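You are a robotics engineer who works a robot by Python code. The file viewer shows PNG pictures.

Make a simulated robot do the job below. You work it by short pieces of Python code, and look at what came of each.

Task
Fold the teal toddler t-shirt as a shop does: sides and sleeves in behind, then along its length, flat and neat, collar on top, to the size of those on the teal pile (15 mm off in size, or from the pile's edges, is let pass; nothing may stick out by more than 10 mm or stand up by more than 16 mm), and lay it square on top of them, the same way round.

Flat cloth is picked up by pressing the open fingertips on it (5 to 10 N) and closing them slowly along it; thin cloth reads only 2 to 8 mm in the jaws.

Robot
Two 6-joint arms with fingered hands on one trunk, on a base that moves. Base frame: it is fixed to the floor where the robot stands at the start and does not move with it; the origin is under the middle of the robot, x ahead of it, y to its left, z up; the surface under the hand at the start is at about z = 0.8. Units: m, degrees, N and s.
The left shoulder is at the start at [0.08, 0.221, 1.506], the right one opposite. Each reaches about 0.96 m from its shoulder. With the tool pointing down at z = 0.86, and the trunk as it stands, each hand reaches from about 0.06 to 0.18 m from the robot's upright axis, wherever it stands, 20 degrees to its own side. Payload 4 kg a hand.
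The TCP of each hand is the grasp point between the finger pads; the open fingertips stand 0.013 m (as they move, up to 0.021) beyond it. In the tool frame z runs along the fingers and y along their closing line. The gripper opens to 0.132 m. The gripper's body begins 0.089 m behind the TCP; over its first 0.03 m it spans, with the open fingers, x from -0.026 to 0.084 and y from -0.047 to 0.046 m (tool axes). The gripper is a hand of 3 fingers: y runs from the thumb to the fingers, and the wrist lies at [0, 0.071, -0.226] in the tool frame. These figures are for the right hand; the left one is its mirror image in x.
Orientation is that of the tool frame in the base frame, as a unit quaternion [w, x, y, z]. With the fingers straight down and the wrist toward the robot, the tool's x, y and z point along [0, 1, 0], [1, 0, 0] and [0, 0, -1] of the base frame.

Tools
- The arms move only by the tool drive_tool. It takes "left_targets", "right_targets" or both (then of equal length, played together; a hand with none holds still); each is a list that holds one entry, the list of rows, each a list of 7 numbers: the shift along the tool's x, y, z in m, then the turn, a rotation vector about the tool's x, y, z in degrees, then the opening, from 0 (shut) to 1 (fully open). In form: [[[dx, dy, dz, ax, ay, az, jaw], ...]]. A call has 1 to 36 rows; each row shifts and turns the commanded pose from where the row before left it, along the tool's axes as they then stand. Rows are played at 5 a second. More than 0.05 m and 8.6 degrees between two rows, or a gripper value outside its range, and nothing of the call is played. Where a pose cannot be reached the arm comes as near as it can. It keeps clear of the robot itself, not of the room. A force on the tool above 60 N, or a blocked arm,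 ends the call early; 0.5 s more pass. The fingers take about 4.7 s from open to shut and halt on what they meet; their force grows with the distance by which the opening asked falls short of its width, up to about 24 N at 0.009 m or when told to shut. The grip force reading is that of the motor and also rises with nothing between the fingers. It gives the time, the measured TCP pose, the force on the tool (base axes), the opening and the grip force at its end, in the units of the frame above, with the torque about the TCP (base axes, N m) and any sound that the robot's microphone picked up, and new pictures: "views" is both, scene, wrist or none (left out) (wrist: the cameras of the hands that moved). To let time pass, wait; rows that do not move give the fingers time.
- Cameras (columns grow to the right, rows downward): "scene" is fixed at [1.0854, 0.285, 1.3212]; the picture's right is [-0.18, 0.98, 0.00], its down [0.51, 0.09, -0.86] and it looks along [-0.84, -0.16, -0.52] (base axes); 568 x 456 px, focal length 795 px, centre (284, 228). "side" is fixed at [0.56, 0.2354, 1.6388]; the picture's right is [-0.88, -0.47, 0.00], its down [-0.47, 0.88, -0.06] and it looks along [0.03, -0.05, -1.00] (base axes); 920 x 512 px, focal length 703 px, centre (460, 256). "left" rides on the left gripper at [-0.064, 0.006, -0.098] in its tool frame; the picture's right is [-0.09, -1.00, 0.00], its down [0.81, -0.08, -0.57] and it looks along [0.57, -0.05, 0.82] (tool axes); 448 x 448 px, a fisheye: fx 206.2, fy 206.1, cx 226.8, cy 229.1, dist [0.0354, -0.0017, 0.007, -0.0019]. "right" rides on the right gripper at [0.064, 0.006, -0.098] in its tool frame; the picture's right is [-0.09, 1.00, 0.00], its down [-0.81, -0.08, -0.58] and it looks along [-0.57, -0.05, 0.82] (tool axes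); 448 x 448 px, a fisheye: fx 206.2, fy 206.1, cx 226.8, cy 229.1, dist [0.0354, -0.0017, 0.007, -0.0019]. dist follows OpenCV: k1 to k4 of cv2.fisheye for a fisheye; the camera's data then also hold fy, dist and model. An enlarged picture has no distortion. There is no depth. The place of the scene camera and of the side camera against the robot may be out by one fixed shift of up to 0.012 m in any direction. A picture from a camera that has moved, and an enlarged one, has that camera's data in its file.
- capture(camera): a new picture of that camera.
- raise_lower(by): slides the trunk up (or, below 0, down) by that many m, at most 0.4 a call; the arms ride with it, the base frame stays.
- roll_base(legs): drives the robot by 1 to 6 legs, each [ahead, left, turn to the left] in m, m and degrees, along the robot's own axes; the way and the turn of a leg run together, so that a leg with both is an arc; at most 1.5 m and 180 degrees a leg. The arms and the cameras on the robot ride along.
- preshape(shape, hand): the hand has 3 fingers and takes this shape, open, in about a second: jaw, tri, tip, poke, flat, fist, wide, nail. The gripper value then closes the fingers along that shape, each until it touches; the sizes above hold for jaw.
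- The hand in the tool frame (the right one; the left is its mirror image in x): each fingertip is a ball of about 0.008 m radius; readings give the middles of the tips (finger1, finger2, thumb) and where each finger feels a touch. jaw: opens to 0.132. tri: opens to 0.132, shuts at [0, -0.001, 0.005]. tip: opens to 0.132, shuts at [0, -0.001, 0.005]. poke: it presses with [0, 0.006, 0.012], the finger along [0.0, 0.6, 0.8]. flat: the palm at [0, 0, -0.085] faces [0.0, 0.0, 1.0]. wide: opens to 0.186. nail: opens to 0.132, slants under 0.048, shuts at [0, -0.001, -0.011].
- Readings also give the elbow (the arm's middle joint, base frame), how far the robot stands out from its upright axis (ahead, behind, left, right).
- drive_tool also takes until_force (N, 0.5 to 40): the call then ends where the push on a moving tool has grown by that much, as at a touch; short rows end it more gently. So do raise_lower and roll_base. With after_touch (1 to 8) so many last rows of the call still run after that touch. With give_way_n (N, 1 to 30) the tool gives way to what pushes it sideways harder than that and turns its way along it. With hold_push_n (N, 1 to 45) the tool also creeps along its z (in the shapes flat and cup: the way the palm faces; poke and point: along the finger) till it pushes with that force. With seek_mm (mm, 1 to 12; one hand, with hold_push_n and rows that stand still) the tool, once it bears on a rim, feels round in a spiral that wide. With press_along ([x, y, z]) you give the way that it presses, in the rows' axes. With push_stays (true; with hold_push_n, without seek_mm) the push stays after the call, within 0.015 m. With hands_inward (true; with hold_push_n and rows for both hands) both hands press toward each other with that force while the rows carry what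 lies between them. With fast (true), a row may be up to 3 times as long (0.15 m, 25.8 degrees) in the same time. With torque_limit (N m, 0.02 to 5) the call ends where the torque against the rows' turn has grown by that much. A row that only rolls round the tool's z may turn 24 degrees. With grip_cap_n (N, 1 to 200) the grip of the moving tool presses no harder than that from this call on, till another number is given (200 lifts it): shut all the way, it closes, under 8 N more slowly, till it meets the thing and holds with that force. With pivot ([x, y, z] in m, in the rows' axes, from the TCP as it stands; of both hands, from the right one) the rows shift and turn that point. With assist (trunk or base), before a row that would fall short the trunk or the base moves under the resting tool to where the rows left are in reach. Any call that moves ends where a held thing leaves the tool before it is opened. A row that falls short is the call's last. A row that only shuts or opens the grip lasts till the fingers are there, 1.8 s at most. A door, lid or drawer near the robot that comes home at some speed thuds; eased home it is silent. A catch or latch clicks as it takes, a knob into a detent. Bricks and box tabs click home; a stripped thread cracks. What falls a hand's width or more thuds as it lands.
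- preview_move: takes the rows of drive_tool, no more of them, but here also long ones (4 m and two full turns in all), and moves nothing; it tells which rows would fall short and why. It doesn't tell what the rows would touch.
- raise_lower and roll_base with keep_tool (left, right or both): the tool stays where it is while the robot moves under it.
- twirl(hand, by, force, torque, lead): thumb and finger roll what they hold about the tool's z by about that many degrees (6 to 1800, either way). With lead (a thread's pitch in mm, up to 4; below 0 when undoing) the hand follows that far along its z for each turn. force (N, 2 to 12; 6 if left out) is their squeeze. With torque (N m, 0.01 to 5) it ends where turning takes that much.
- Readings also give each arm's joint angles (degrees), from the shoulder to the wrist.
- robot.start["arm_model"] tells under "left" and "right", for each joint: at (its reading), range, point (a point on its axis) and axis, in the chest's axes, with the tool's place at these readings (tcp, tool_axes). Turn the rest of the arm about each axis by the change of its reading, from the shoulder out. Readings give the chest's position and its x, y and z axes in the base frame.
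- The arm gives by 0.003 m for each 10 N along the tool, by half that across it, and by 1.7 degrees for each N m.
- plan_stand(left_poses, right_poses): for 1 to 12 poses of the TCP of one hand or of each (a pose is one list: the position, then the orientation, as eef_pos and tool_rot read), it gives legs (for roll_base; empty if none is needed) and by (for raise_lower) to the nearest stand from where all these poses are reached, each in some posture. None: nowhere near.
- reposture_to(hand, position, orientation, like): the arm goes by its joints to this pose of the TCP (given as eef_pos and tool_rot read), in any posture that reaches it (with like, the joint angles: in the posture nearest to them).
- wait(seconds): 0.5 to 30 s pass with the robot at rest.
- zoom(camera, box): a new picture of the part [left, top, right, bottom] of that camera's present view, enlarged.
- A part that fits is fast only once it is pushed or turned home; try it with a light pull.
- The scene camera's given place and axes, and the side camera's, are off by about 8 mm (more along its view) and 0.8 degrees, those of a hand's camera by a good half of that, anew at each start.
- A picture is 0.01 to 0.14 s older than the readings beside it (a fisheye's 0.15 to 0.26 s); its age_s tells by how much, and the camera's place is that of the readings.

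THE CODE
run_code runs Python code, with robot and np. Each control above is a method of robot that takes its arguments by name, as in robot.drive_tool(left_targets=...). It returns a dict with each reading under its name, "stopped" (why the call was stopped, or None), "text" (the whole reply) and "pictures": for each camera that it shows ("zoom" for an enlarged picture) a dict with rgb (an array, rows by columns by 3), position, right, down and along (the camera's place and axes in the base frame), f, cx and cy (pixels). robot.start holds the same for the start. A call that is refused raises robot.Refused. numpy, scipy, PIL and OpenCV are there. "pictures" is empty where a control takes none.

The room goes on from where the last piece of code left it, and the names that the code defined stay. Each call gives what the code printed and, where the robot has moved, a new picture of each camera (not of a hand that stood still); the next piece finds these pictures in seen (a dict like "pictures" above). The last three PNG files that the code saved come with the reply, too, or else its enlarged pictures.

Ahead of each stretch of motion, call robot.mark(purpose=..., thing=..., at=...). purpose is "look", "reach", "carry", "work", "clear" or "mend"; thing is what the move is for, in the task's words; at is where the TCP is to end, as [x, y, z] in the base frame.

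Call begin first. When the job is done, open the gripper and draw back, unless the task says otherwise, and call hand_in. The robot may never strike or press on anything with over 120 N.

Request:
begin()

```text
The code runs in /workdir/runs/start0.
clock: 0.0
left_eef_pos: [0.7283, 0.2216, 0.9997]
left_tool_rot: [0.175, 0.685, 0.685, 0.175]
left_contact_force: [0.0, 0.0, 0.0]
left_torque: [0.0, 0.0, 0.0]
left_gripper_width: 0.1319
left_grasp_force: 0.1
left_shape: jaw
left_fingertips: [[-0.0125, 0.0747, 0.0048], [0.0117, 0.0738, 0.0043], [-0.0005, -0.0755, 0.0037]]
left_joint angles: [0.0, 36.5, 0.0, 61.0, 0.0, -108.7, 0.0]
left_elbow: [0.334, 0.221, 1.227]
right_eef_pos: [0.6247, 0.0305, 0.9976]
right_tool_rot: [-0.001, 0.706, 0.708, -0.002]
right_contact_force: [0.0, 0.0, 0.0]
right_torque: [0.0, 0.0, 0.0]
right_gripper_width: 0.1319
right_grasp_force: 0.0
right_shape: jaw
right_fingertips: [[0.0123, 0.0741, 0.0049], [-0.0124, 0.0735, 0.0049], [0.0004, -0.0747, 0.0039]]
right_joint angles: [-22.3, 56.2, 0.0, 22.6, 15.5, -115.9, 24.3]
right_elbow: [0.388, -0.094, 1.329]
trunk travel left (down, up): [-0.758, 0.082]
robot x, y, heading: [0.0022, -0.0017, -0.1]
stands out: [0.81, 0.29, 0.29, 0.31]
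chest position: [0.0057, 0.0011, 1.5058]
chest axes: [[1.0, 0.0, -0.0038], [0.0, 1.0, -0.0008], [0.0038, 0.0008, 1.0]]
at 0 s; pictures: scene, right, left, side
```

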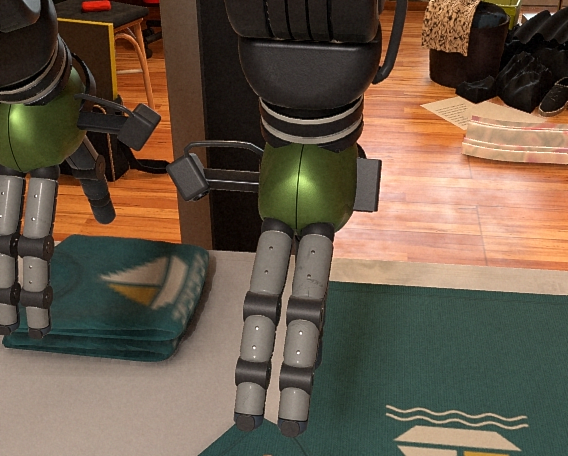

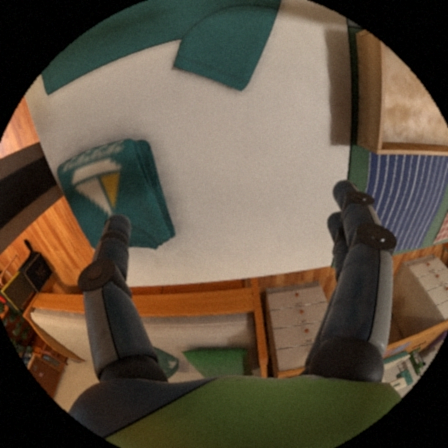

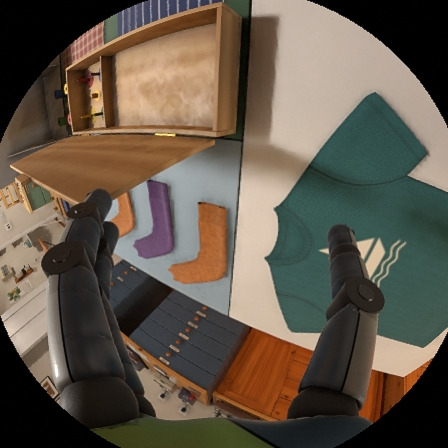

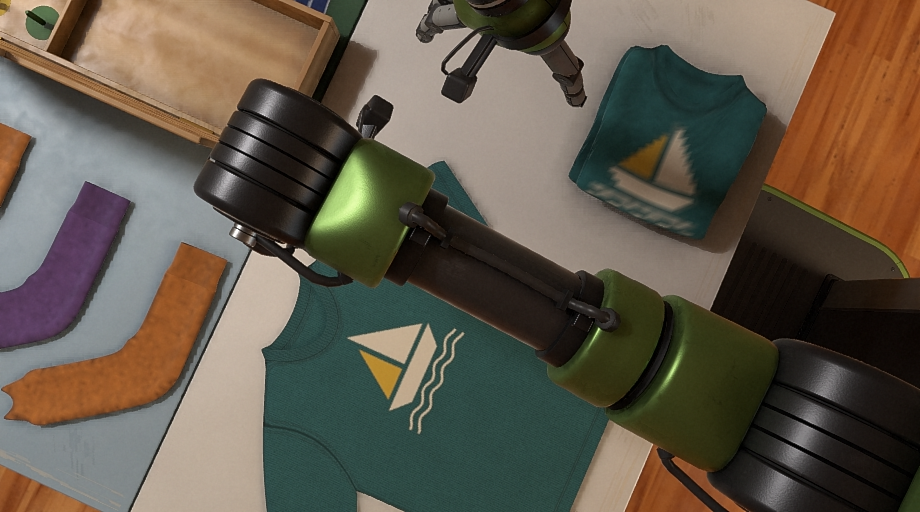

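```python
import numpy as np, cv2
from PIL import Image
print(robot.start.keys())
for k,v in robot.start['pictures'].items():
    print(k,{a:(b if a!='rgb' else b.shape) for a,b in v.items()})
print(robot.start['arm_model'])
r=robot.zoom(camera='side',box=[220,230,500,512])
r=robot.zoom(camera='side',box=[540,20,800,260])
r=robot.zoom(camera='scene',box=[0,200,260,400])
```

```text
dict_keys(['stopped', 'text', 'clock', 'left_eef_pos', 'left_tool_rot', 'left_contact_force', 'left_torque', 'left_gripper_width', 'left_grasp_force', 'left_shape', 'left_fingertips', 'left_joint angles', 'left_elbow', 'right_eef_pos', 'right_tool_rot', 'right_contact_force', 'right_torque', 'right_gripper_width', 'right_grasp_force', 'right_shape', 'right_fingertips', 'right_joint angles', 'right_elbow', 'trunk travel left (down, up)', 'robot x, y, heading', 'stands out', 'chest position', 'chest axes', 'pictures', 'arm_model'])
scene {'position': array([1.0854, 0.285 , 1.3212]), 'right': array([-0.1833,  0.9831,  0.    ]), 'down': array([ 0.5089,  0.0949, -0.8556]), 'along': array([-0.8411, -0.1568, -0.5177]), 'f': 794.8, 'cx': 284.0, 'cy': 228.0, 'age_s': 0.034, 'rgb': (456, 568, 3)}
right {'position': array([0.6308, 0.0944, 1.0946]), 'right': array([ 0.9959, -0.0906, -0.0027]), 'down': array([-0.0723, -0.8137,  0.5768]), 'along': array([-0.0545, -0.5743, -0.8169]), 'f': 206.2, 'cx': 226.8, 'cy': 229.1, 'fy': 206.1, 'dist': array([ 0.0354, -0.0017,  0.007 , -0.0019]), 'model': 'fisheye', 'age_s': 0.19, 'rgb': (448, 448, 3)}
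left {'position': array([0.6859, 0.1581, 1.0888]), 'right': array([-0.8742, -0.0916, -0.4769]), 'down': array([-0.341 ,  0.8151,  0.4684]), 'along': array([ 0.3458,  0.5721, -0.7437]), 'f': 206.2, 'cx': 226.8, 'cy': 229.1, 'fy': 206.1, 'dist': array([ 0.0354, -0.0017,  0.007 , -0.0019]), 'model': 'fisheye', 'age_s': 0.222, 'rgb': (448, 448, 3)}
side {'position': array([0.56  , 0.2354, 1.6388]), 'right': array([-0.8845, -0.4666,  0.    ]), 'down': array([-0.4657,  0.8828, -0.0614]), 'along': array([ 0.0286, -0.0543, -0.9981]), 'f': 703.4, 'cx': 460.0, 'cy': 256.0, 'age_s': 0.016, 'rgb': (512, 920, 3)}
{'left': {'at': [0.0, 36.54, 0.0, 61.0, -0.03, -108.72, -0.02], 'range': [[-107.0, 107.0], [-66.0, 124.0], [0.0, 0.0], [2.0, 147.0], [-164.0, 164.0], [-115.0, 115.0], [-172.0, 172.0]], 'point': [[0.0739, 0.2196, 0.1042], [0.0743, 0.2197, 0.0006], [0.1416, 0.2198, -0.0895], [0.3291, 0.2199, -0.2771], [0.4427, 0.2199, -0.3], [0.6731, 0.2199, -0.2686], [0.6598, 0.2199, -0.3374]], 'axis': [[-0.0038, -0.0008, 1.0], [-0.0001, -1.0, -0.0008], [0.0, 0.0, 0.0], [-0.0001, -1.0, -0.0008], [-0.9909, 0.0002, -0.1348], [0.0, -1.0, -0.0012], [0.1904, -0.0012, 0.9817]], 'slides': [False, False, False, False, False, False, False], 'tcp': [0.7208, 0.2201, -0.5002], 'tool_axes': [[0.0004, 1.0, 0.0011], [0.8744, -0.0009, 0.4852], [0.4852, 0.0008, -0.8744]]}, 'right': {'at': [-22.33, 56.23, 0.0, 22.63, 15.54, -115.86, 24.29], 'range': [[-107.0, 107.0], [-66.0, 124.0], [0.0, 0.0], [2.0, 147.0], [-164.0, 164.0], [-115.0, 115.0], [-172.0, 172.0]], 'point': [[0.0739, -0.222, 0.1039], [0.0743, -0.222, 0.0003], [0.1611, -0.1864, -0.0619], [0.3828, -0.0954, -0.1754], [0.4756, -0.0573, -0.2334], [0.6869, 0.0294, -0.2774], [0.6421, 0.0292, -0.3312]], 'axis': [[0.0038, 0.0008, -1.0], [0.38, -0.925, 0.0007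], [0.0, 0.0, 0.0], [0.38, -0.925, 0.0007], [0.9083, 0.373, -0.1894], [0.3192, -0.9106, -0.2623], [-0.6395, -0.0027, -0.7688]], 'slides': [False, False, False, False, False, False, False], 'tcp': [0.6171, 0.029, -0.5033], 'tool_axes': [[-0.0032, 1.0, -0.0008], [1.0, 0.0032, 0.0043], [0.0043, -0.0008, -1.0]]}}
at 0 s; pictures: 002_zoom.png, 003_zoom.png, 004_zoom.png
```

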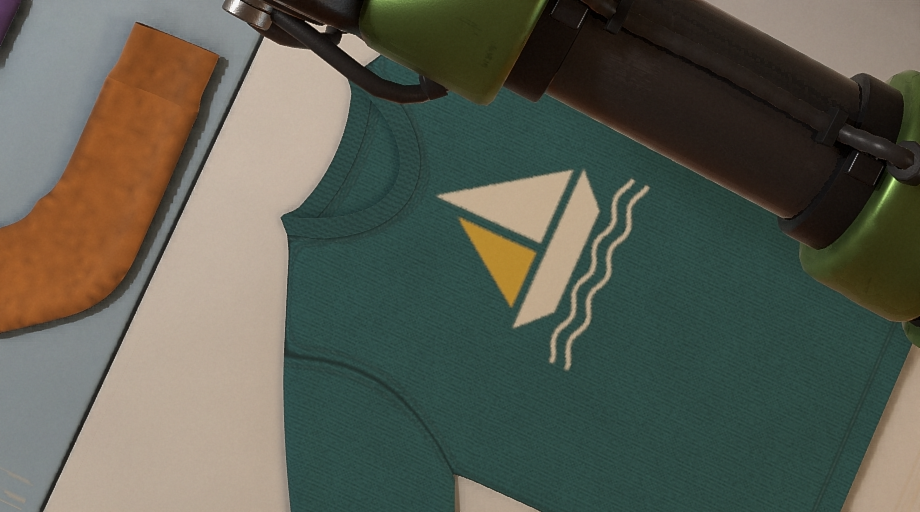

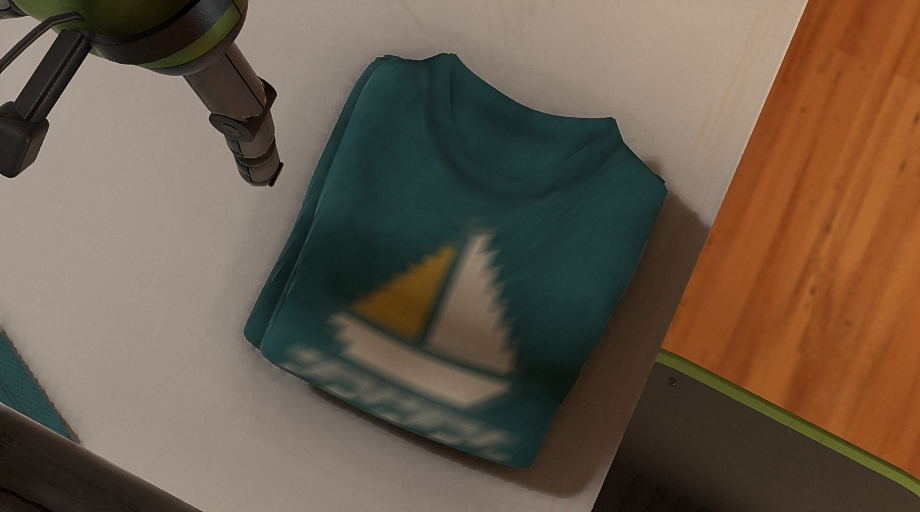

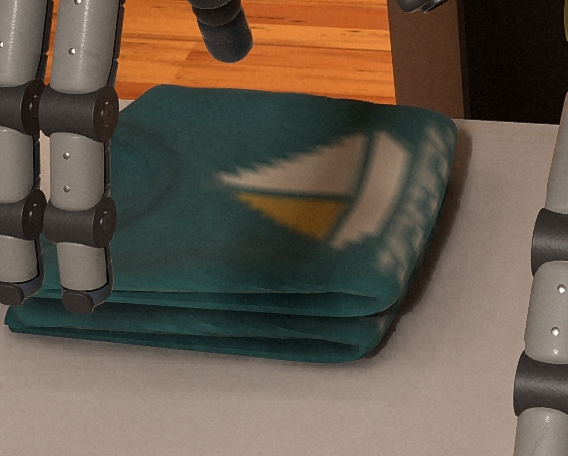

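```python
def proj(p,P):
    P=np.asarray(P,float); d=P-p['position']
    x=d@p['right']; y=d@p['down']; z=d@p['along']
    if p.get('model')=='fisheye':
        r=np.hypot(x,y); th=np.arctan2(r,z); k=p['dist']
        td=th*(1+k[0]*th**2+k[1]*th**4+k[2]*th**6+k[3]*th**8)
        s=td/np.maximum(r,1e-9)
        return np.stack([p['cx']+p['f']*x*s,p['cy']+p['fy']*y*s],-1)
    z=np.where(z>1e-3,z,1e-3)
    return np.stack([p['cx']+p['f']*x/z,p['cy']+p['f']*y/z],-1)
def ray(p,u,v):
    if p.get('model')=='fisheye':
        a=(u-p['cx'])/p['f']; b=(v-p['cy'])/p['fy']; td=np.hypot(a,b); th=td; k=p['dist']
        for i in range(20):
            th=td/(1+k[0]*th**2+k[1]*th**4+k[2]*th**6+k[3]*th**8)
        s=np.sin(th)/max(td,1e-9)
        d=a*s*p['right']+b*s*p['down']+np.cos(th)*p['along']
    else:
        d=(u-p['cx'])/p['f']*p['right']+(v-p['cy'])/p['f']*p['down']+p['along']
    return d/np.linalg.norm(d)
def hit(p,u,v,z=0.8):
    d=ray(p,u,v); t=(z-p['position'][2])/d[2]; return p['position']+t*d
def ortho(p,z=0.8,xr=(0.2,0.95),yr=(-0.3,0.75),res=0.001,grid=0.05,name=None,gain=1.0):
    # picture: up = +x, left = +y
    xs=np.arange(xr[1],xr[0],-res); ys=np.arange(yr[1],yr[0],-res)
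    X,Y=np.meshgrid(xs,ys,indexing='ij')
    uv=proj(p,np.stack([X,Y,np.full_like(X,z)],-1)).astype(np.float32)
    im=cv2.remap(np.ascontiguousarray(p['rgb']),uv[...,0]-0.5,uv[...,1]-0.5,cv2.INTER_CUBIC)
    im=np.clip(im.astype(float)*gain,0,255).astype(np.uint8)
    if grid:
        ov=im.copy()
        for x in np.arange(np.ceil(xr[0]/grid)*grid,xr[1],grid):
            r=int(round((xr[1]-x)/res)); cv2.line(ov,(0,r),(im.shape[1],r),(255,255,0),1); cv2.putText(im,'%.2f'%x,(2,r-2),0,0.4,(255,255,255),1); cv2.putText(ov,'%.2f'%x,(2,r-2),0,0.4,(255,255,255),1)
        for y in np.arange(np.ceil(yr[0]/grid)*grid,yr[1],grid):
            c=int(round((yr[1]-y)/res)); cv2.line(ov,(c,0),(c,im.shape[0]),(255,255,0),1); cv2.putText(im,'%.2f'%y,(c+2,12),0,0.4,(255,255,255),1); cv2.putText(ov,'%.2f'%y,(c+2,12),0,0.4,(255,255,255),1)
        im=cv2.addWeighted(im,0.7,ov,0.3,0)
    if name: Image.fromarray(im).save(name)
    return im
S=robot.start['pictures']
ortho(S['side'],name='o_side.png');ortho(S['left'],name='o_left.png');ortho(S['right'],name='o_right.png')
```

```text
at 0 s; pictures: o_side.png, o_left.png, o_right.png
```

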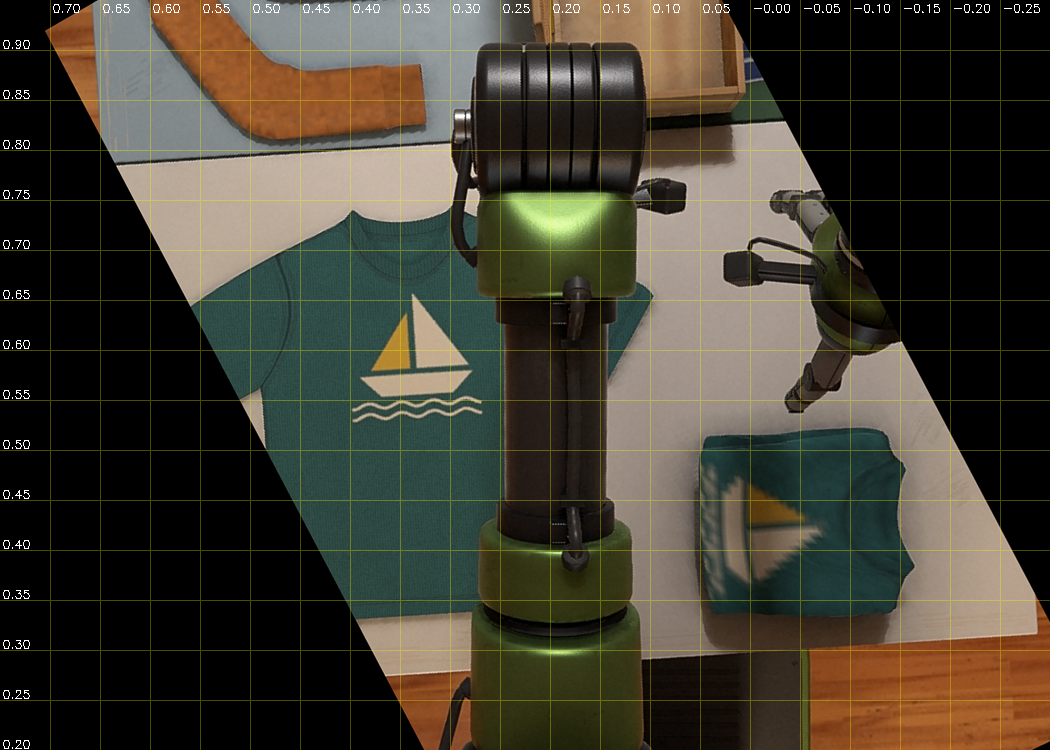

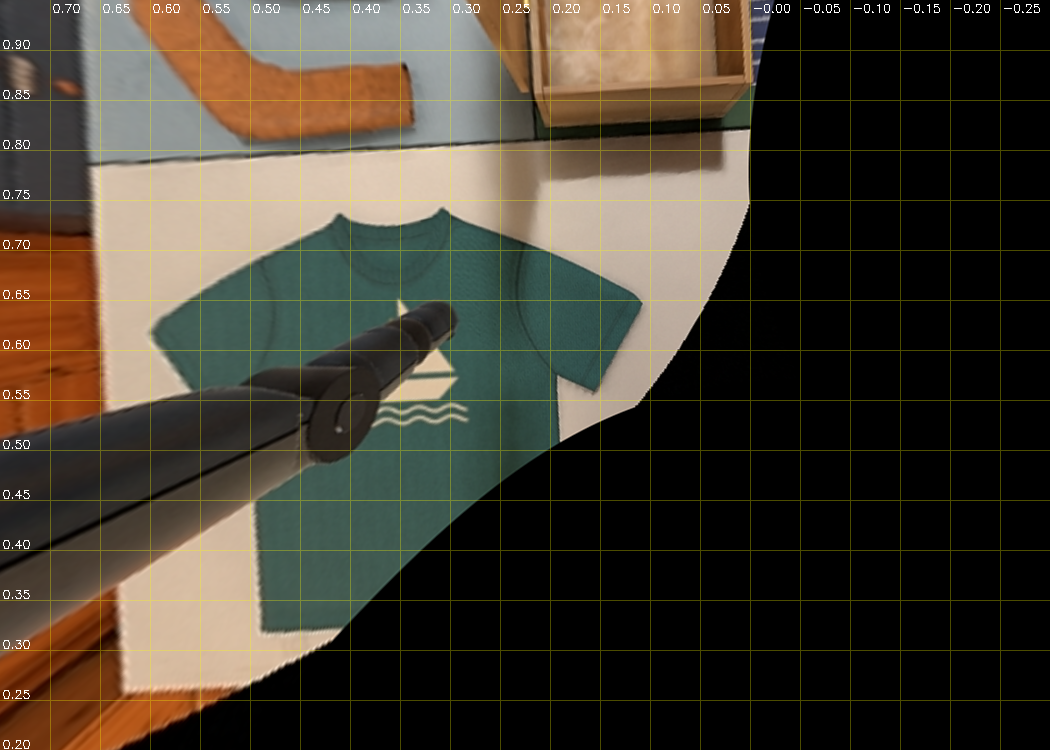

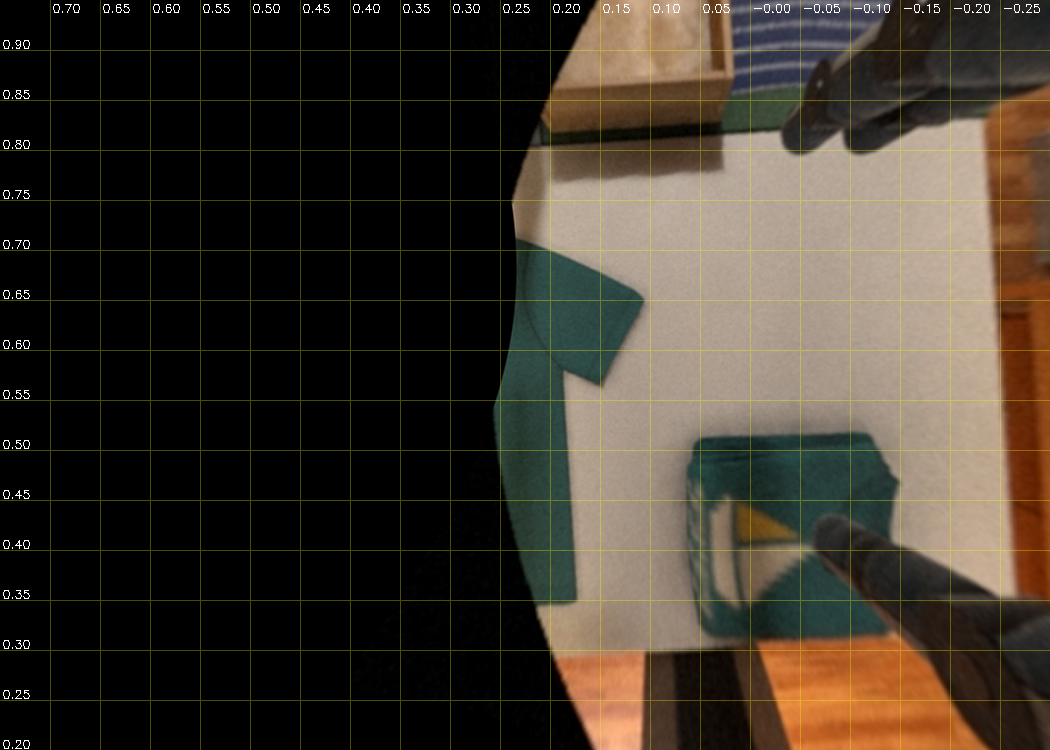

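```python
from scipy.spatial.transform import Rotation as Rot, Slerp
from scipy.optimize import least_squares
AM=robot.start['arm_model']
def rodr(a,t):
    a=a/np.linalg.norm(a); K=np.array([[0,-a[2],a[1]],[a[2],0,-a[0]],[-a[1],a[0],0]])
    return np.eye(3)+np.sin(t)*K+(1-np.cos(t))*K@K
JI=[0,1,3,4,5,6]
def fk(h,q,pts=False):
    m=AM[h]; R=np.eye(3); t=np.zeros(3); P=[];A=[]
    for k,i in enumerate(JI):
        a=np.array(m['axis'][i]); p=np.array(m['point'][i])
        P.append(R@p+t);A.append(R@a)
        Ri=rodr(a,np.radians(q[k]-m['at'][i])); ti=p-Ri@p
        t=R@ti+t; R=R@Ri
    T=R@np.array(m['tcp'])+t; Rt=R@np.array(m['tool_axes']).T
    return (T,Rt,np.array(P),np.array(A)) if pts else (T,Rt)
def lims(h): 
    r=np.array([AM[h]['range'][i] for i in JI]); return r[:,0],r[:,1]
def Rz(d): return Rot.from_euler('z',d,degrees=True).as_matrix()
def Rx(d): return Rot.from_euler('x',d,degrees=True).as_matrix()
def Ry(d): return Rot.from_euler('y',d,degrees=True).as_matrix()
R0=np.array([[0,1,0],[1,0,0],[0,0,-1.]]).T
def ik(h,p,R,stand,q0,it=60):
    # stand = (x,y,heading,chest z)
    Rc=Rz(stand[2]); pc=np.array([stand[0]+0.0035,stand[1]+0.0028,stand[3]])
    p=Rc.T@(np.array(p)-pc); R=Rc.T@R
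    lo,hi=lims(h); q=np.clip(np.array(q0,float),lo,hi)
    for k in range(it):
        T,Rt,P,A=fk(h,q,True)
        e=np.r_[p-T,0.3*Rot.from_matrix(R@Rt.T).as_rotvec()]
        if np.linalg.norm(e)<2e-4: break
        J=np.r_[np.cross(A,T-P).T,0.3*A.T]
        dq=J.T@np.linalg.solve(J@J.T+1e-4*np.eye(6),e)
        dq=np.degrees(dq); s=np.abs(dq).max()
        if s>25: dq*=25/s
        q=np.clip(q+dq,lo,hi)
    return q,np.linalg.norm(e)
def q6(r,h): return np.array(r[h+'_joint angles'])[JI]
def quat2R(q): return Rot.from_quat([q[1],q[2],q[3],q[0]]).as_matrix()
def R2quat(R):
    q=Rot.from_matrix(R).as_quat(); return [float(q[3]),float(q[0]),float(q[1]),float(q[2])]
for h in ['left','right']:
    T,Rt,P,A=fk(h,[0,0,90,0,0,0],True); print(h,T.round(3),Rt.round(2),P.round(3),A.round(2),sep='\n')
# yaw reach map
for zc in [1.5,1.35,1.2]:
  print('chest',zc)
  for (x,y) in [(0.35,-0.08),(0.35,0.2),(0.5,0.0),(0.5,0.2),(0.7,-0.08),(0.7,0.2)]:
    s=''
    for yaw in range(-180,180,15):
        q,e=ik('left',[x,y,0.815],Rz(yaw)@R0,(0,0,0,zc),[0,30,70,0,-80,-yaw*0.9 if False else yaw*0.9])
        s+='#' if e<1e-3 else '.'
    print((x,y),s)
```

```text
left
[ 0.674  0.22  -0.319]
[[ 0.   -0.65  0.76]
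 [ 1.   -0.   -0.  ]
 [ 0.    0.76  0.65]]
[[ 0.074  0.22   0.104]
 [ 0.074  0.22   0.001]
 [ 0.114  0.22  -0.374]
 [ 0.223  0.22  -0.412]
 [ 0.456  0.22  -0.411]
 [ 0.526  0.22  -0.411]]
[[-0. -0.  1.]
 [-0. -1. -0.]
 [-0. -1. -0.]
 [-1.  0. -0.]
 [-0. -1. -0.]
 [-1.  0. -0.]]
right
[ 0.674 -0.222 -0.32 ]
[[-0.   -0.65  0.76]
 [ 1.   -0.   -0.  ]
 [ 0.    0.76  0.65]]
[[ 0.074 -0.222  0.104]
 [ 0.074 -0.222  0.   ]
 [ 0.114 -0.222 -0.375]
 [ 0.223 -0.222 -0.412]
 [ 0.456 -0.222 -0.411]
 [ 0.526 -0.222 -0.411]]
[[ 0.  0. -1.]
 [ 0. -1. -0.]
 [ 0. -1. -0.]
 [ 1.  0.  0.]
 [ 0. -1. -0.]
 [ 1.  0.  0.]]
chest 1.5
(0.35, -0.08) ########...##########...
(0.35, 0.2) #########......#########
(0.5, 0.0) ######################..
(0.5, 0.2) .#######################
(0.7, -0.08) ........................
(0.7, 0.2) .#.....................#
chest 1.35
(0.35, -0.08) ####...........######...
(0.35, 0.2) .######...........######
(0.5, 0.0) ######.........#######..
(0.5, 0.2) .######..........#######
(0.7, -0.08) ##.................###..
(0.7, 0.2) .#######.........#######
chest 1.2
(0.35, -0.08) ##...............####...
(0.35, 0.2) ...#................#...
(0.5, 0.0) ####.............#####..
(0.5, 0.2) .####...............####
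(0.7, -0.08) #####...........######..
(0.7, 0.2) .######..........#######
at 0 s; pictures: none, as the robot has not moved
```

```python
Zs=robot.zoom(camera='side',box=[540,20,800,260])['pictures']['zoom']
Zc=robot.zoom(camera='scene',box=[0,200,260,400])['pictures']['zoom']
Zr=robot.zoom(camera='right',box=[40,120,200,270])['pictures']['zoom']
for Z in (Zs,Zc,Zr): print({a:(b if a!='rgb' else b.shape) for a,b in Z.items()})
def tri(obs):
    A=np.zeros((3,3));b=np.zeros(3)
    for p,u,v in obs:
        d=ray(p,u,v);M=np.eye(3)-np.outer(d,d);A+=M;b+=M@p['position']
    X=np.linalg.solve(A,b)
    return X,[float(np.linalg.norm(np.cross(ray(p,u,v),X-p['position']))) for p,u,v in obs]
kw=dict(z=0.84,xr=(0.3,0.56),yr=(-0.19,0.11),res=0.0004,grid=0.02,gain=1.5)
ortho(Zs,name='a.png',**kw);ortho(Zc,name='b.png',**kw);ortho(Zr,name='c.png',**kw)
```

```text
{'position': array([0.56  , 0.2354, 1.6388]), 'right': array([-0.8845, -0.4666,  0.    ]), 'down': array([-0.4657,  0.8828, -0.0614]), 'along': array([ 0.0286, -0.0543, -0.9981]), 'f': 1500.5, 'cx': 12.0, 'cy': 503.5, 'age_s': 0.016, 'rgb': (512, 920, 3)}
{'position': array([1.0854, 0.285 , 1.3212]), 'right': array([-0.1833,  0.9831,  0.    ]), 'down': array([ 0.5089,  0.0949, -0.8556]), 'along': array([-0.8411, -0.1568, -0.5177]), 'f': 1736.4, 'cx': 620.4, 'cy': 70.7, 'age_s': 0.034, 'rgb': (456, 568, 3)}
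{'position': array([0.6308, 0.0944, 1.0946]), 'right': array([ 0.9959, -0.0906, -0.0027]), 'down': array([-0.0723, -0.8137,  0.5768]), 'along': array([-0.0545, -0.5743, -0.8169]), 'f': 361.2, 'cx': 495.4, 'cy': 319.9, 'age_s': 0.19, 'rgb': (448, 448, 3)}
at 0 s; pictures: a.png, b.png, c.png
```

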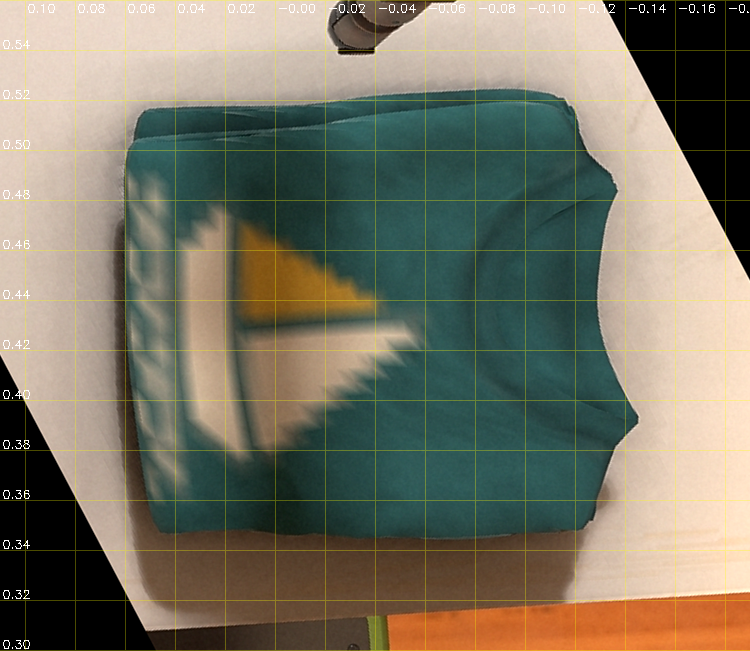

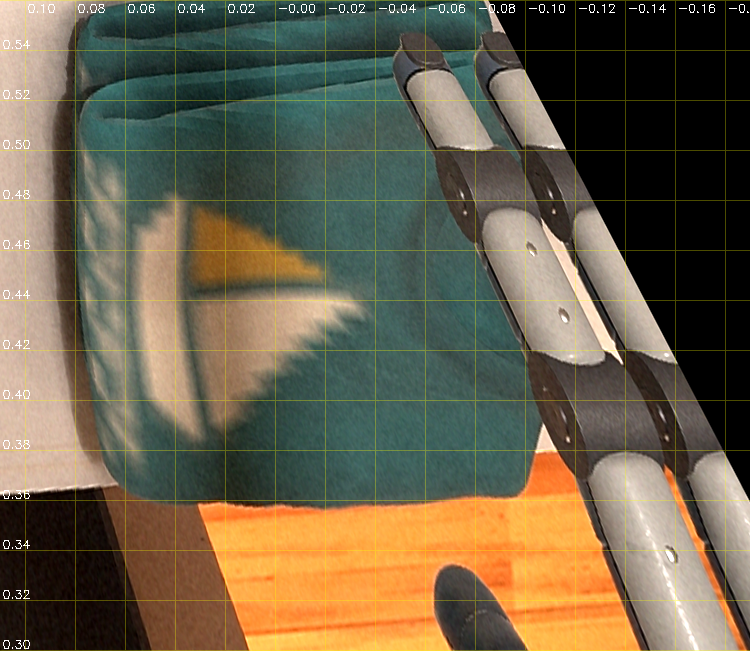

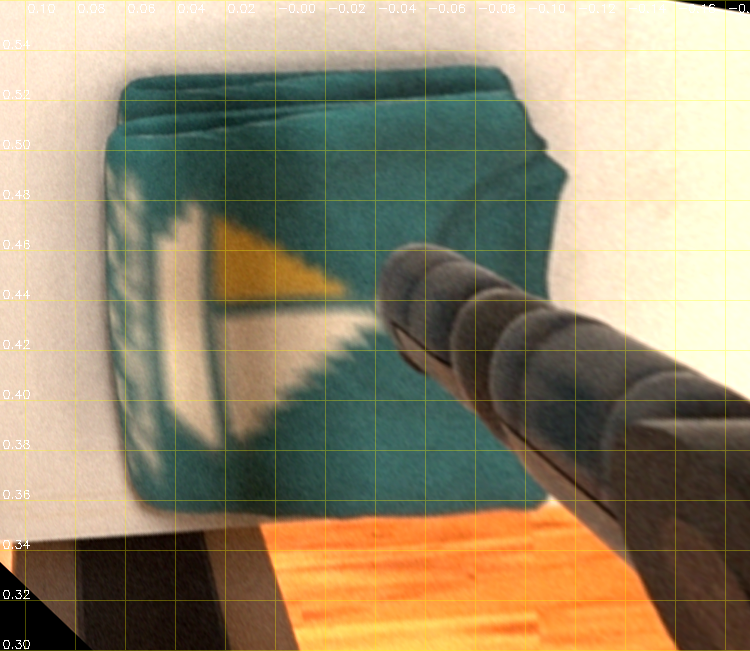

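```python
Zs2=robot.zoom(camera='side',box=[230,130,690,512])['pictures']['zoom']
Zc2=robot.zoom(camera='scene',box=[190,240,568,456])['pictures']['zoom']
kw=dict(z=0.80,xr=(0.27,0.78),yr=(0.08,0.64),res=0.0006,grid=0.02,gain=1.1)
ortho(Zs2,name='a.png',**kw);ortho(Zc2,name='b.png',**kw);ortho(S['left'],name='c.png',**kw)
```

```text
at 0 s; pictures: a.png, b.png, c.png
```

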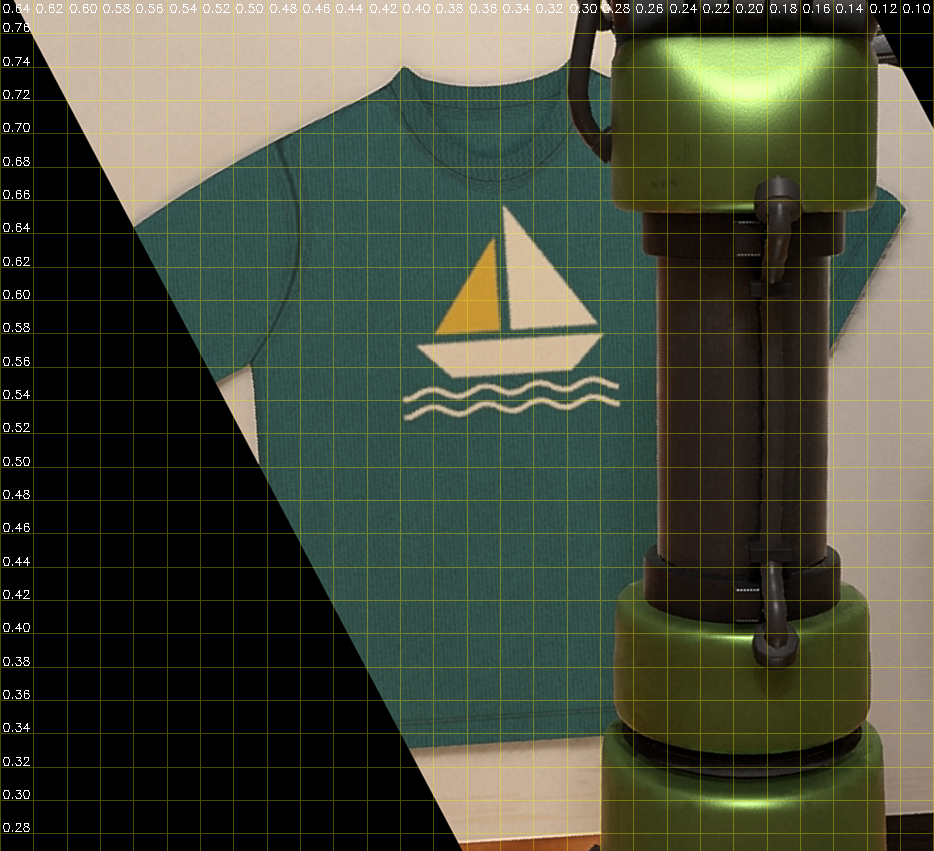

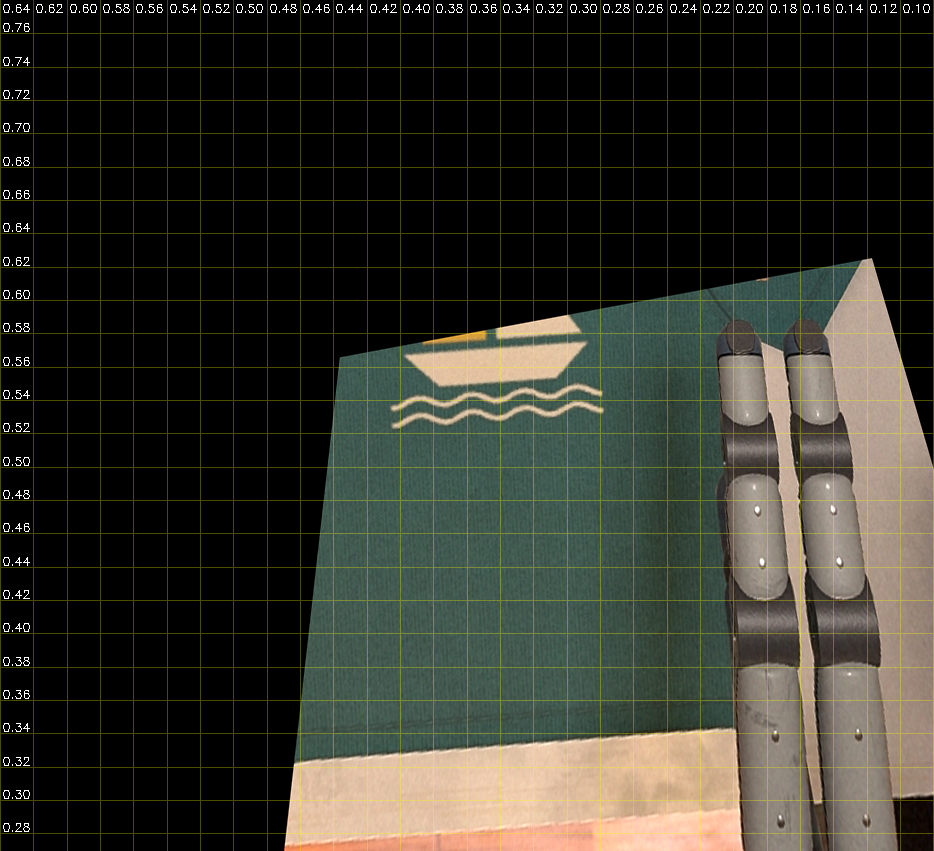

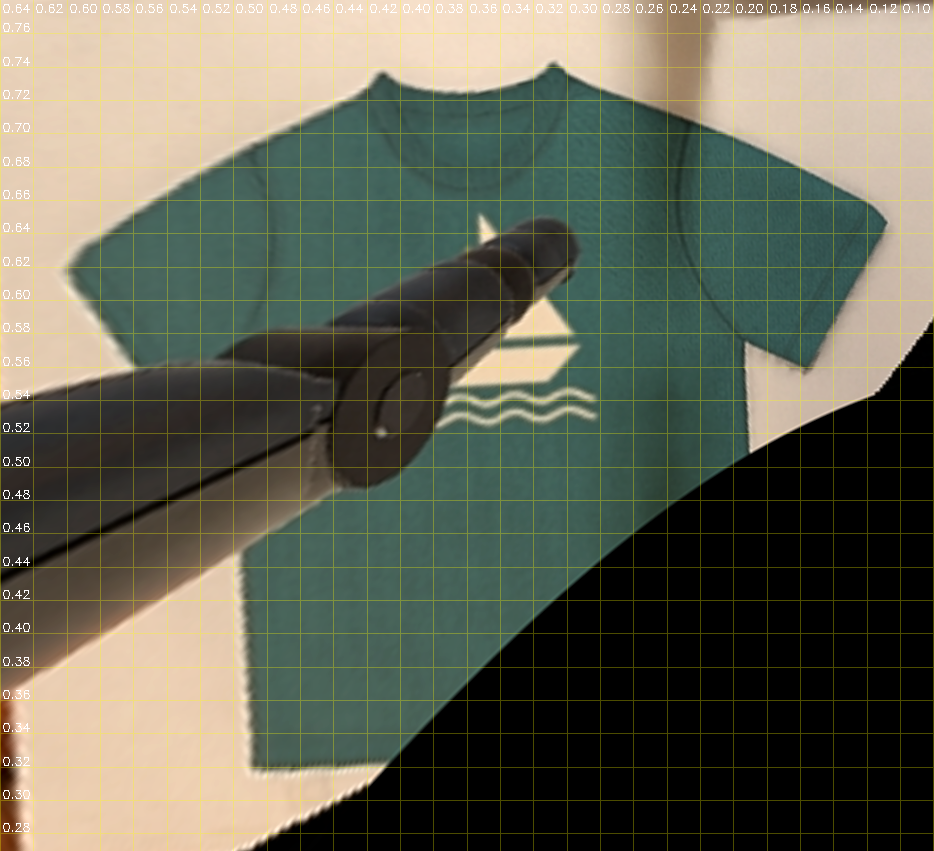

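```python
ANG=3.4; HEM=np.array([0.333,0.331,0]); 
def sh(s,t,z): return HEM+Rz(ANG)@np.array([s,t,0])+np.array([0,0,z])
def segd(a,b,c,d):
    t=np.linspace(0,1,12)[:,None]; A=a+(b-a)*t; B=c+(d-c)*t
    return np.linalg.norm(A[:,None]-B[None],axis=-1).min()
def caps(h,q):
    T,Rt,P,A=fk(h,q,True); sg=1 if h=='right' else -1
    w=T+Rt@np.array([0,0.071,-0.226])
    return [(P[1],P[2],0.06),(P[2],P[4],0.05),(P[4],P[5],0.05),(P[5],T+Rt@np.array([0,0,-0.1]),0.035),(T+Rt@np.array([0,0,-0.1]),T,0.025),(T+Rt@np.array([0,0,-0.11]),T+Rt@np.array([0.066*sg,0,-0.105]),0.018)]
def clear(ql,qr):
    return min(segd(a,b,c,d)-r1-r2 for a,b,r1 in caps('left',ql) for c,d,r2 in caps('right',qr))
def evalpath(poses,stand,seeds,verbose=False):
    q={h:np.array(seeds[h],float) for h in seeds}; mm=999; mc=9; 
    for pl in poses:
        for h in ('left','right'):
            q[h],e=ik(h,pl[h][0],pl[h][1],stand,q[h])
            lo,hi=lims(h); m=np.minimum(q[h]-lo,hi-q[h]); m[2]=min(hi[2]-q[h][2],q[h][2]-25+8); m=min(m.min(),abs(q[h][4])-5)
            if e>1e-3: m=-e*1000
            mm=min(mm,m)
        c=clear(q['left'],q['right']); mc=min(mc,c)
        if verbose: print(q['left'].round(0),q['right'].round(0),round(c,3))
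        elif mm<-5: break
    return mm,mc
def side_path(sg,t0,tilt=30,yl=90,yr=-90,sl=0.36,sr=0.025,drag=0.04):
    out=[]
    for (dt,z,tl) in [(0,0.87,0),(0,0.818,0),(-sg*0.08,0.9,0),(-sg*0.16,0.99,0),(-sg*0.06,0.9,tilt/2),(sg*drag,0.82,tilt),(sg*(drag+0.03),0.88,tilt)]:
        T=Rz(ANG)@Rx(-sg*tl)
        out.append({'left':(sh(sl,t0+dt,z),T@Rz(yl)@R0),'right':(sh(sr,t0+dt,z),T@Rz(yr)@R0)})
    return out
P12=side_path(-1,-0.086)+side_path(1,0.086-0.04,drag=0)
print(P12[5]['left'][1][:,2])
seeds={'left':[-20,50,40,-40,-90,90],'right':[-30,20,80,-40,-90,90]}
import time;t0=time.time();res=[]
for x in [0.0,0.04]:
 for y in [0.2,0.26,0.32]:
  for hd in [-25,-12,0]:
   for zc in [1.3,1.38,1.46]:
    res.append((evalpath(P12,(x,y,hd,zc),seeds),x,y,hd,zc))
res.sort(key=lambda r:-r[0][0])
for r in res[:15]: print(np.round(r[0],3),r[1:])
print(time.time()-t0)
evalpath(P12,res[0][1:],seeds,True)
```

```text
[-0.02965319  0.49911991 -0.8660254 ]
[ 4.772 -0.076] (0.04, 0.26, -25, 1.46)
[ 4.271 -0.045] (0.04, 0.32, -25, 1.46)
[ 2.48  -0.074] (0.04, 0.2, 0, 1.38)
[ 1.118 -0.068] (0.04, 0.26, -12, 1.38)
[ 1.078 -0.083] (0.0, 0.2, -12, 1.38)
[ 1.011 -0.08 ] (0.04, 0.2, -25, 1.46)
[-5.418 -0.053] (0.04, 0.2, -12, 1.46)
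[-6.074 -0.046] (0.0, 0.26, -25, 1.38)
[-6.505 -0.024] (0.0, 0.26, -12, 1.38)
[-7.367 -0.035] (0.04, 0.2, -25, 1.3)
[-9.761 -0.012] (0.04, 0.26, 0, 1.3)
[-11.165   0.012] (0.0, 0.32, -12, 1.3)
[-12.532   0.142] (0.0, 0.32, 0, 1.38)
[-12.539  -0.073] (0.0, 0.2, -25, 1.46)
[-13.082   0.152] (0.0, 0.32, -12, 1.46)
2.1786699295043945
[ 14.  18.  74.  39. -83. 103.] [-48.  -1.  98.  38. -84. 110.] 0.086
[ 14.  20.  64.  40. -76.  97.] [-48.  -0.  89.  39. -77. 105.] 0.112
[ 23.  16.  83.  40. -94.  99.] [-58.   5.  97.  34. -81. 121.] 0.022
[  33.   18.   94.   43. -110.  102.] [-67.  14. 100.  30. -87. 135.] -0.043
[ 14.  18.  81.  24. -93. 107.] [-48.  -0.  99.  52. -79. 109.] 0.064
[ -2.  33.  43.   9. -72. 118.] [-26.  -1.  80.  70. -89.  78.] 0.182
[ -5.  33.  54.   9. -81. 122.] [-21.  -3.  92.  70. -97.  86.] 0.161
[ 30.  16.  78.  40. -94.  92.] [-64.   9.  87.  33. -73. 123.] 0.003
[ 30.  17.  68.  40. -87.  86.] [-64.  10.  78.  35. -66. 117.] 0.038
[ 20.  17.  82.  39. -91. 102.] [-55.   3. 100.  36. -84. 118.] 0.041
[ 11.  21.  90.  38. -96. 117.] [ -44.    2.  116.   40. -102.  120.] 0.079
[ 29.  16.  79.  55. -93.  93.] [-64.   9.  93.  20. -88. 128.] -0.0
[ 42.  24.  46.  66. -95.  66.] [-75.  24.  58.   7. -75. 135.] -0.006
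[  45.   21.   61.   67. -103.   77.] [-77.  26.  65.   7. -84. 139.] -0.076
at 0 s; pictures: none, as the robot has not moved
```

```python
res=[]
for x in [0.0,0.03,0.06]:
 for y in [0.24,0.28,0.32,0.36]:
  for hd in [-20,-10,0,10]:
   for zc in [1.3,1.34,1.38,1.42,1.46]:
    r=evalpath(P12,(x,y,hd,zc),seeds); res.append((min(r[0],r[1]*300),r,x,y,hd,zc))
res.sort(key=lambda r:-r[0])
for r in res[:14]: print(np.round(r[1],3),r[2:])
evalpath(P12,res[0][2:],seeds,True)
Image.fromarray(cv2.resize(S['left']['rgb'],None,fx=2,fy=2,interpolation=cv2.INTER_CUBIC)).save('a.png')
Image.fromarray(cv2.resize(np.clip(S['right']['rgb']*1.4,0,255).astype(np.uint8),None,fx=2,fy=2,interpolation=cv2.INTER_CUBIC)).save('b.png')
ortho(S['side'],z=0.2,xr=(-0.4,0.6),yr=(-0.5,0.7),res=0.0015,grid=0.1,name='c.png',gain=1.6)
```

```text
[-5.28   0.025] (0.0, 0.36, -20, 1.34)
[-5.414  0.147] (0.03, 0.32, 0, 1.42)
[-5.427  0.147] (0.0, 0.36, 0, 1.34)
[-5.816  0.165] (0.03, 0.36, -10, 1.46)
[-6.149  0.156] (0.0, 0.24, 0, 1.46)
[-6.377  0.136] (0.0, 0.24, 10, 1.38)
[-5.556 -0.023] (0.0, 0.28, -20, 1.42)
[-6.785 -0.009] (0.0, 0.28, -10, 1.3)
[-6.966e+00  1.000e-03] (0.03, 0.28, 0, 1.3)
[-5.303 -0.024] (0.06, 0.24, 0, 1.34)
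[-7.188  0.156] (0.0, 0.36, -10, 1.42)
[-7.495  0.015] (0.03, 0.32, -10, 1.3)
[-8.093  0.015] (0.0, 0.32, -10, 1.3)
[-8.572 -0.   ] (0.03, 0.32, -20, 1.34)
[ -1.  34.  70.  36. -86. 117.] [ -27.    2.  116.   43. -109.  112.] 0.126
[ -1.  33.  62.  37. -79. 112.] [ -27.   -0.  110.   41. -102.  106.] 0.133
[  7.  30.  81.  38. -96. 116.] [ -39.    6.  117.   40. -106.  123.] 0.076
[  15.   33.   92.   43. -112.  120.] [ -50.   18.  118.   38. -111.  139.] 0.025
[ -1.  35.  74.  23. -98. 120.] [ -28.    2.  116.   57. -103.  117.] 0.091
[-14.  63.   6.   9. -64. 123.] [  -6.    1.   97.   72. -109.   92.] 0.206
[-16.  65.  12.   8. -72. 127.] [  -2.    4.  104.   76. -115.  101.] 0.192
[ 12.  27.  81.  39. -97. 110.] [-46.   7. 110.  37. -97. 124.] 0.052
[ 12.  26.  74.  39. -91. 105.] [-46.   4. 104.  36. -90. 119.] 0.057
[  4.  32.  79.  37. -94. 118.] [ -35.    5.  118.   42. -108.  121.] 0.092
[ -3.  41.  77.  35. -97. 128.] [ -23.   13.  126.   53. -115.  127.] 0.105
[ 12.  27.  81.  53. -91. 112.] [ -46.    9.  114.   25. -112.  125.] 0.071
[ 23.  24.  66.  70. -90.  91.] [ -60.   14.   93.    8. -101.  129.] 0.007
[ 26.  24.  76.  71. -96.  99.] [ -63.   19.   96.    8. -109.  133.] -0.015
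at 0 s; pictures: a.png, b.png, c.png
```

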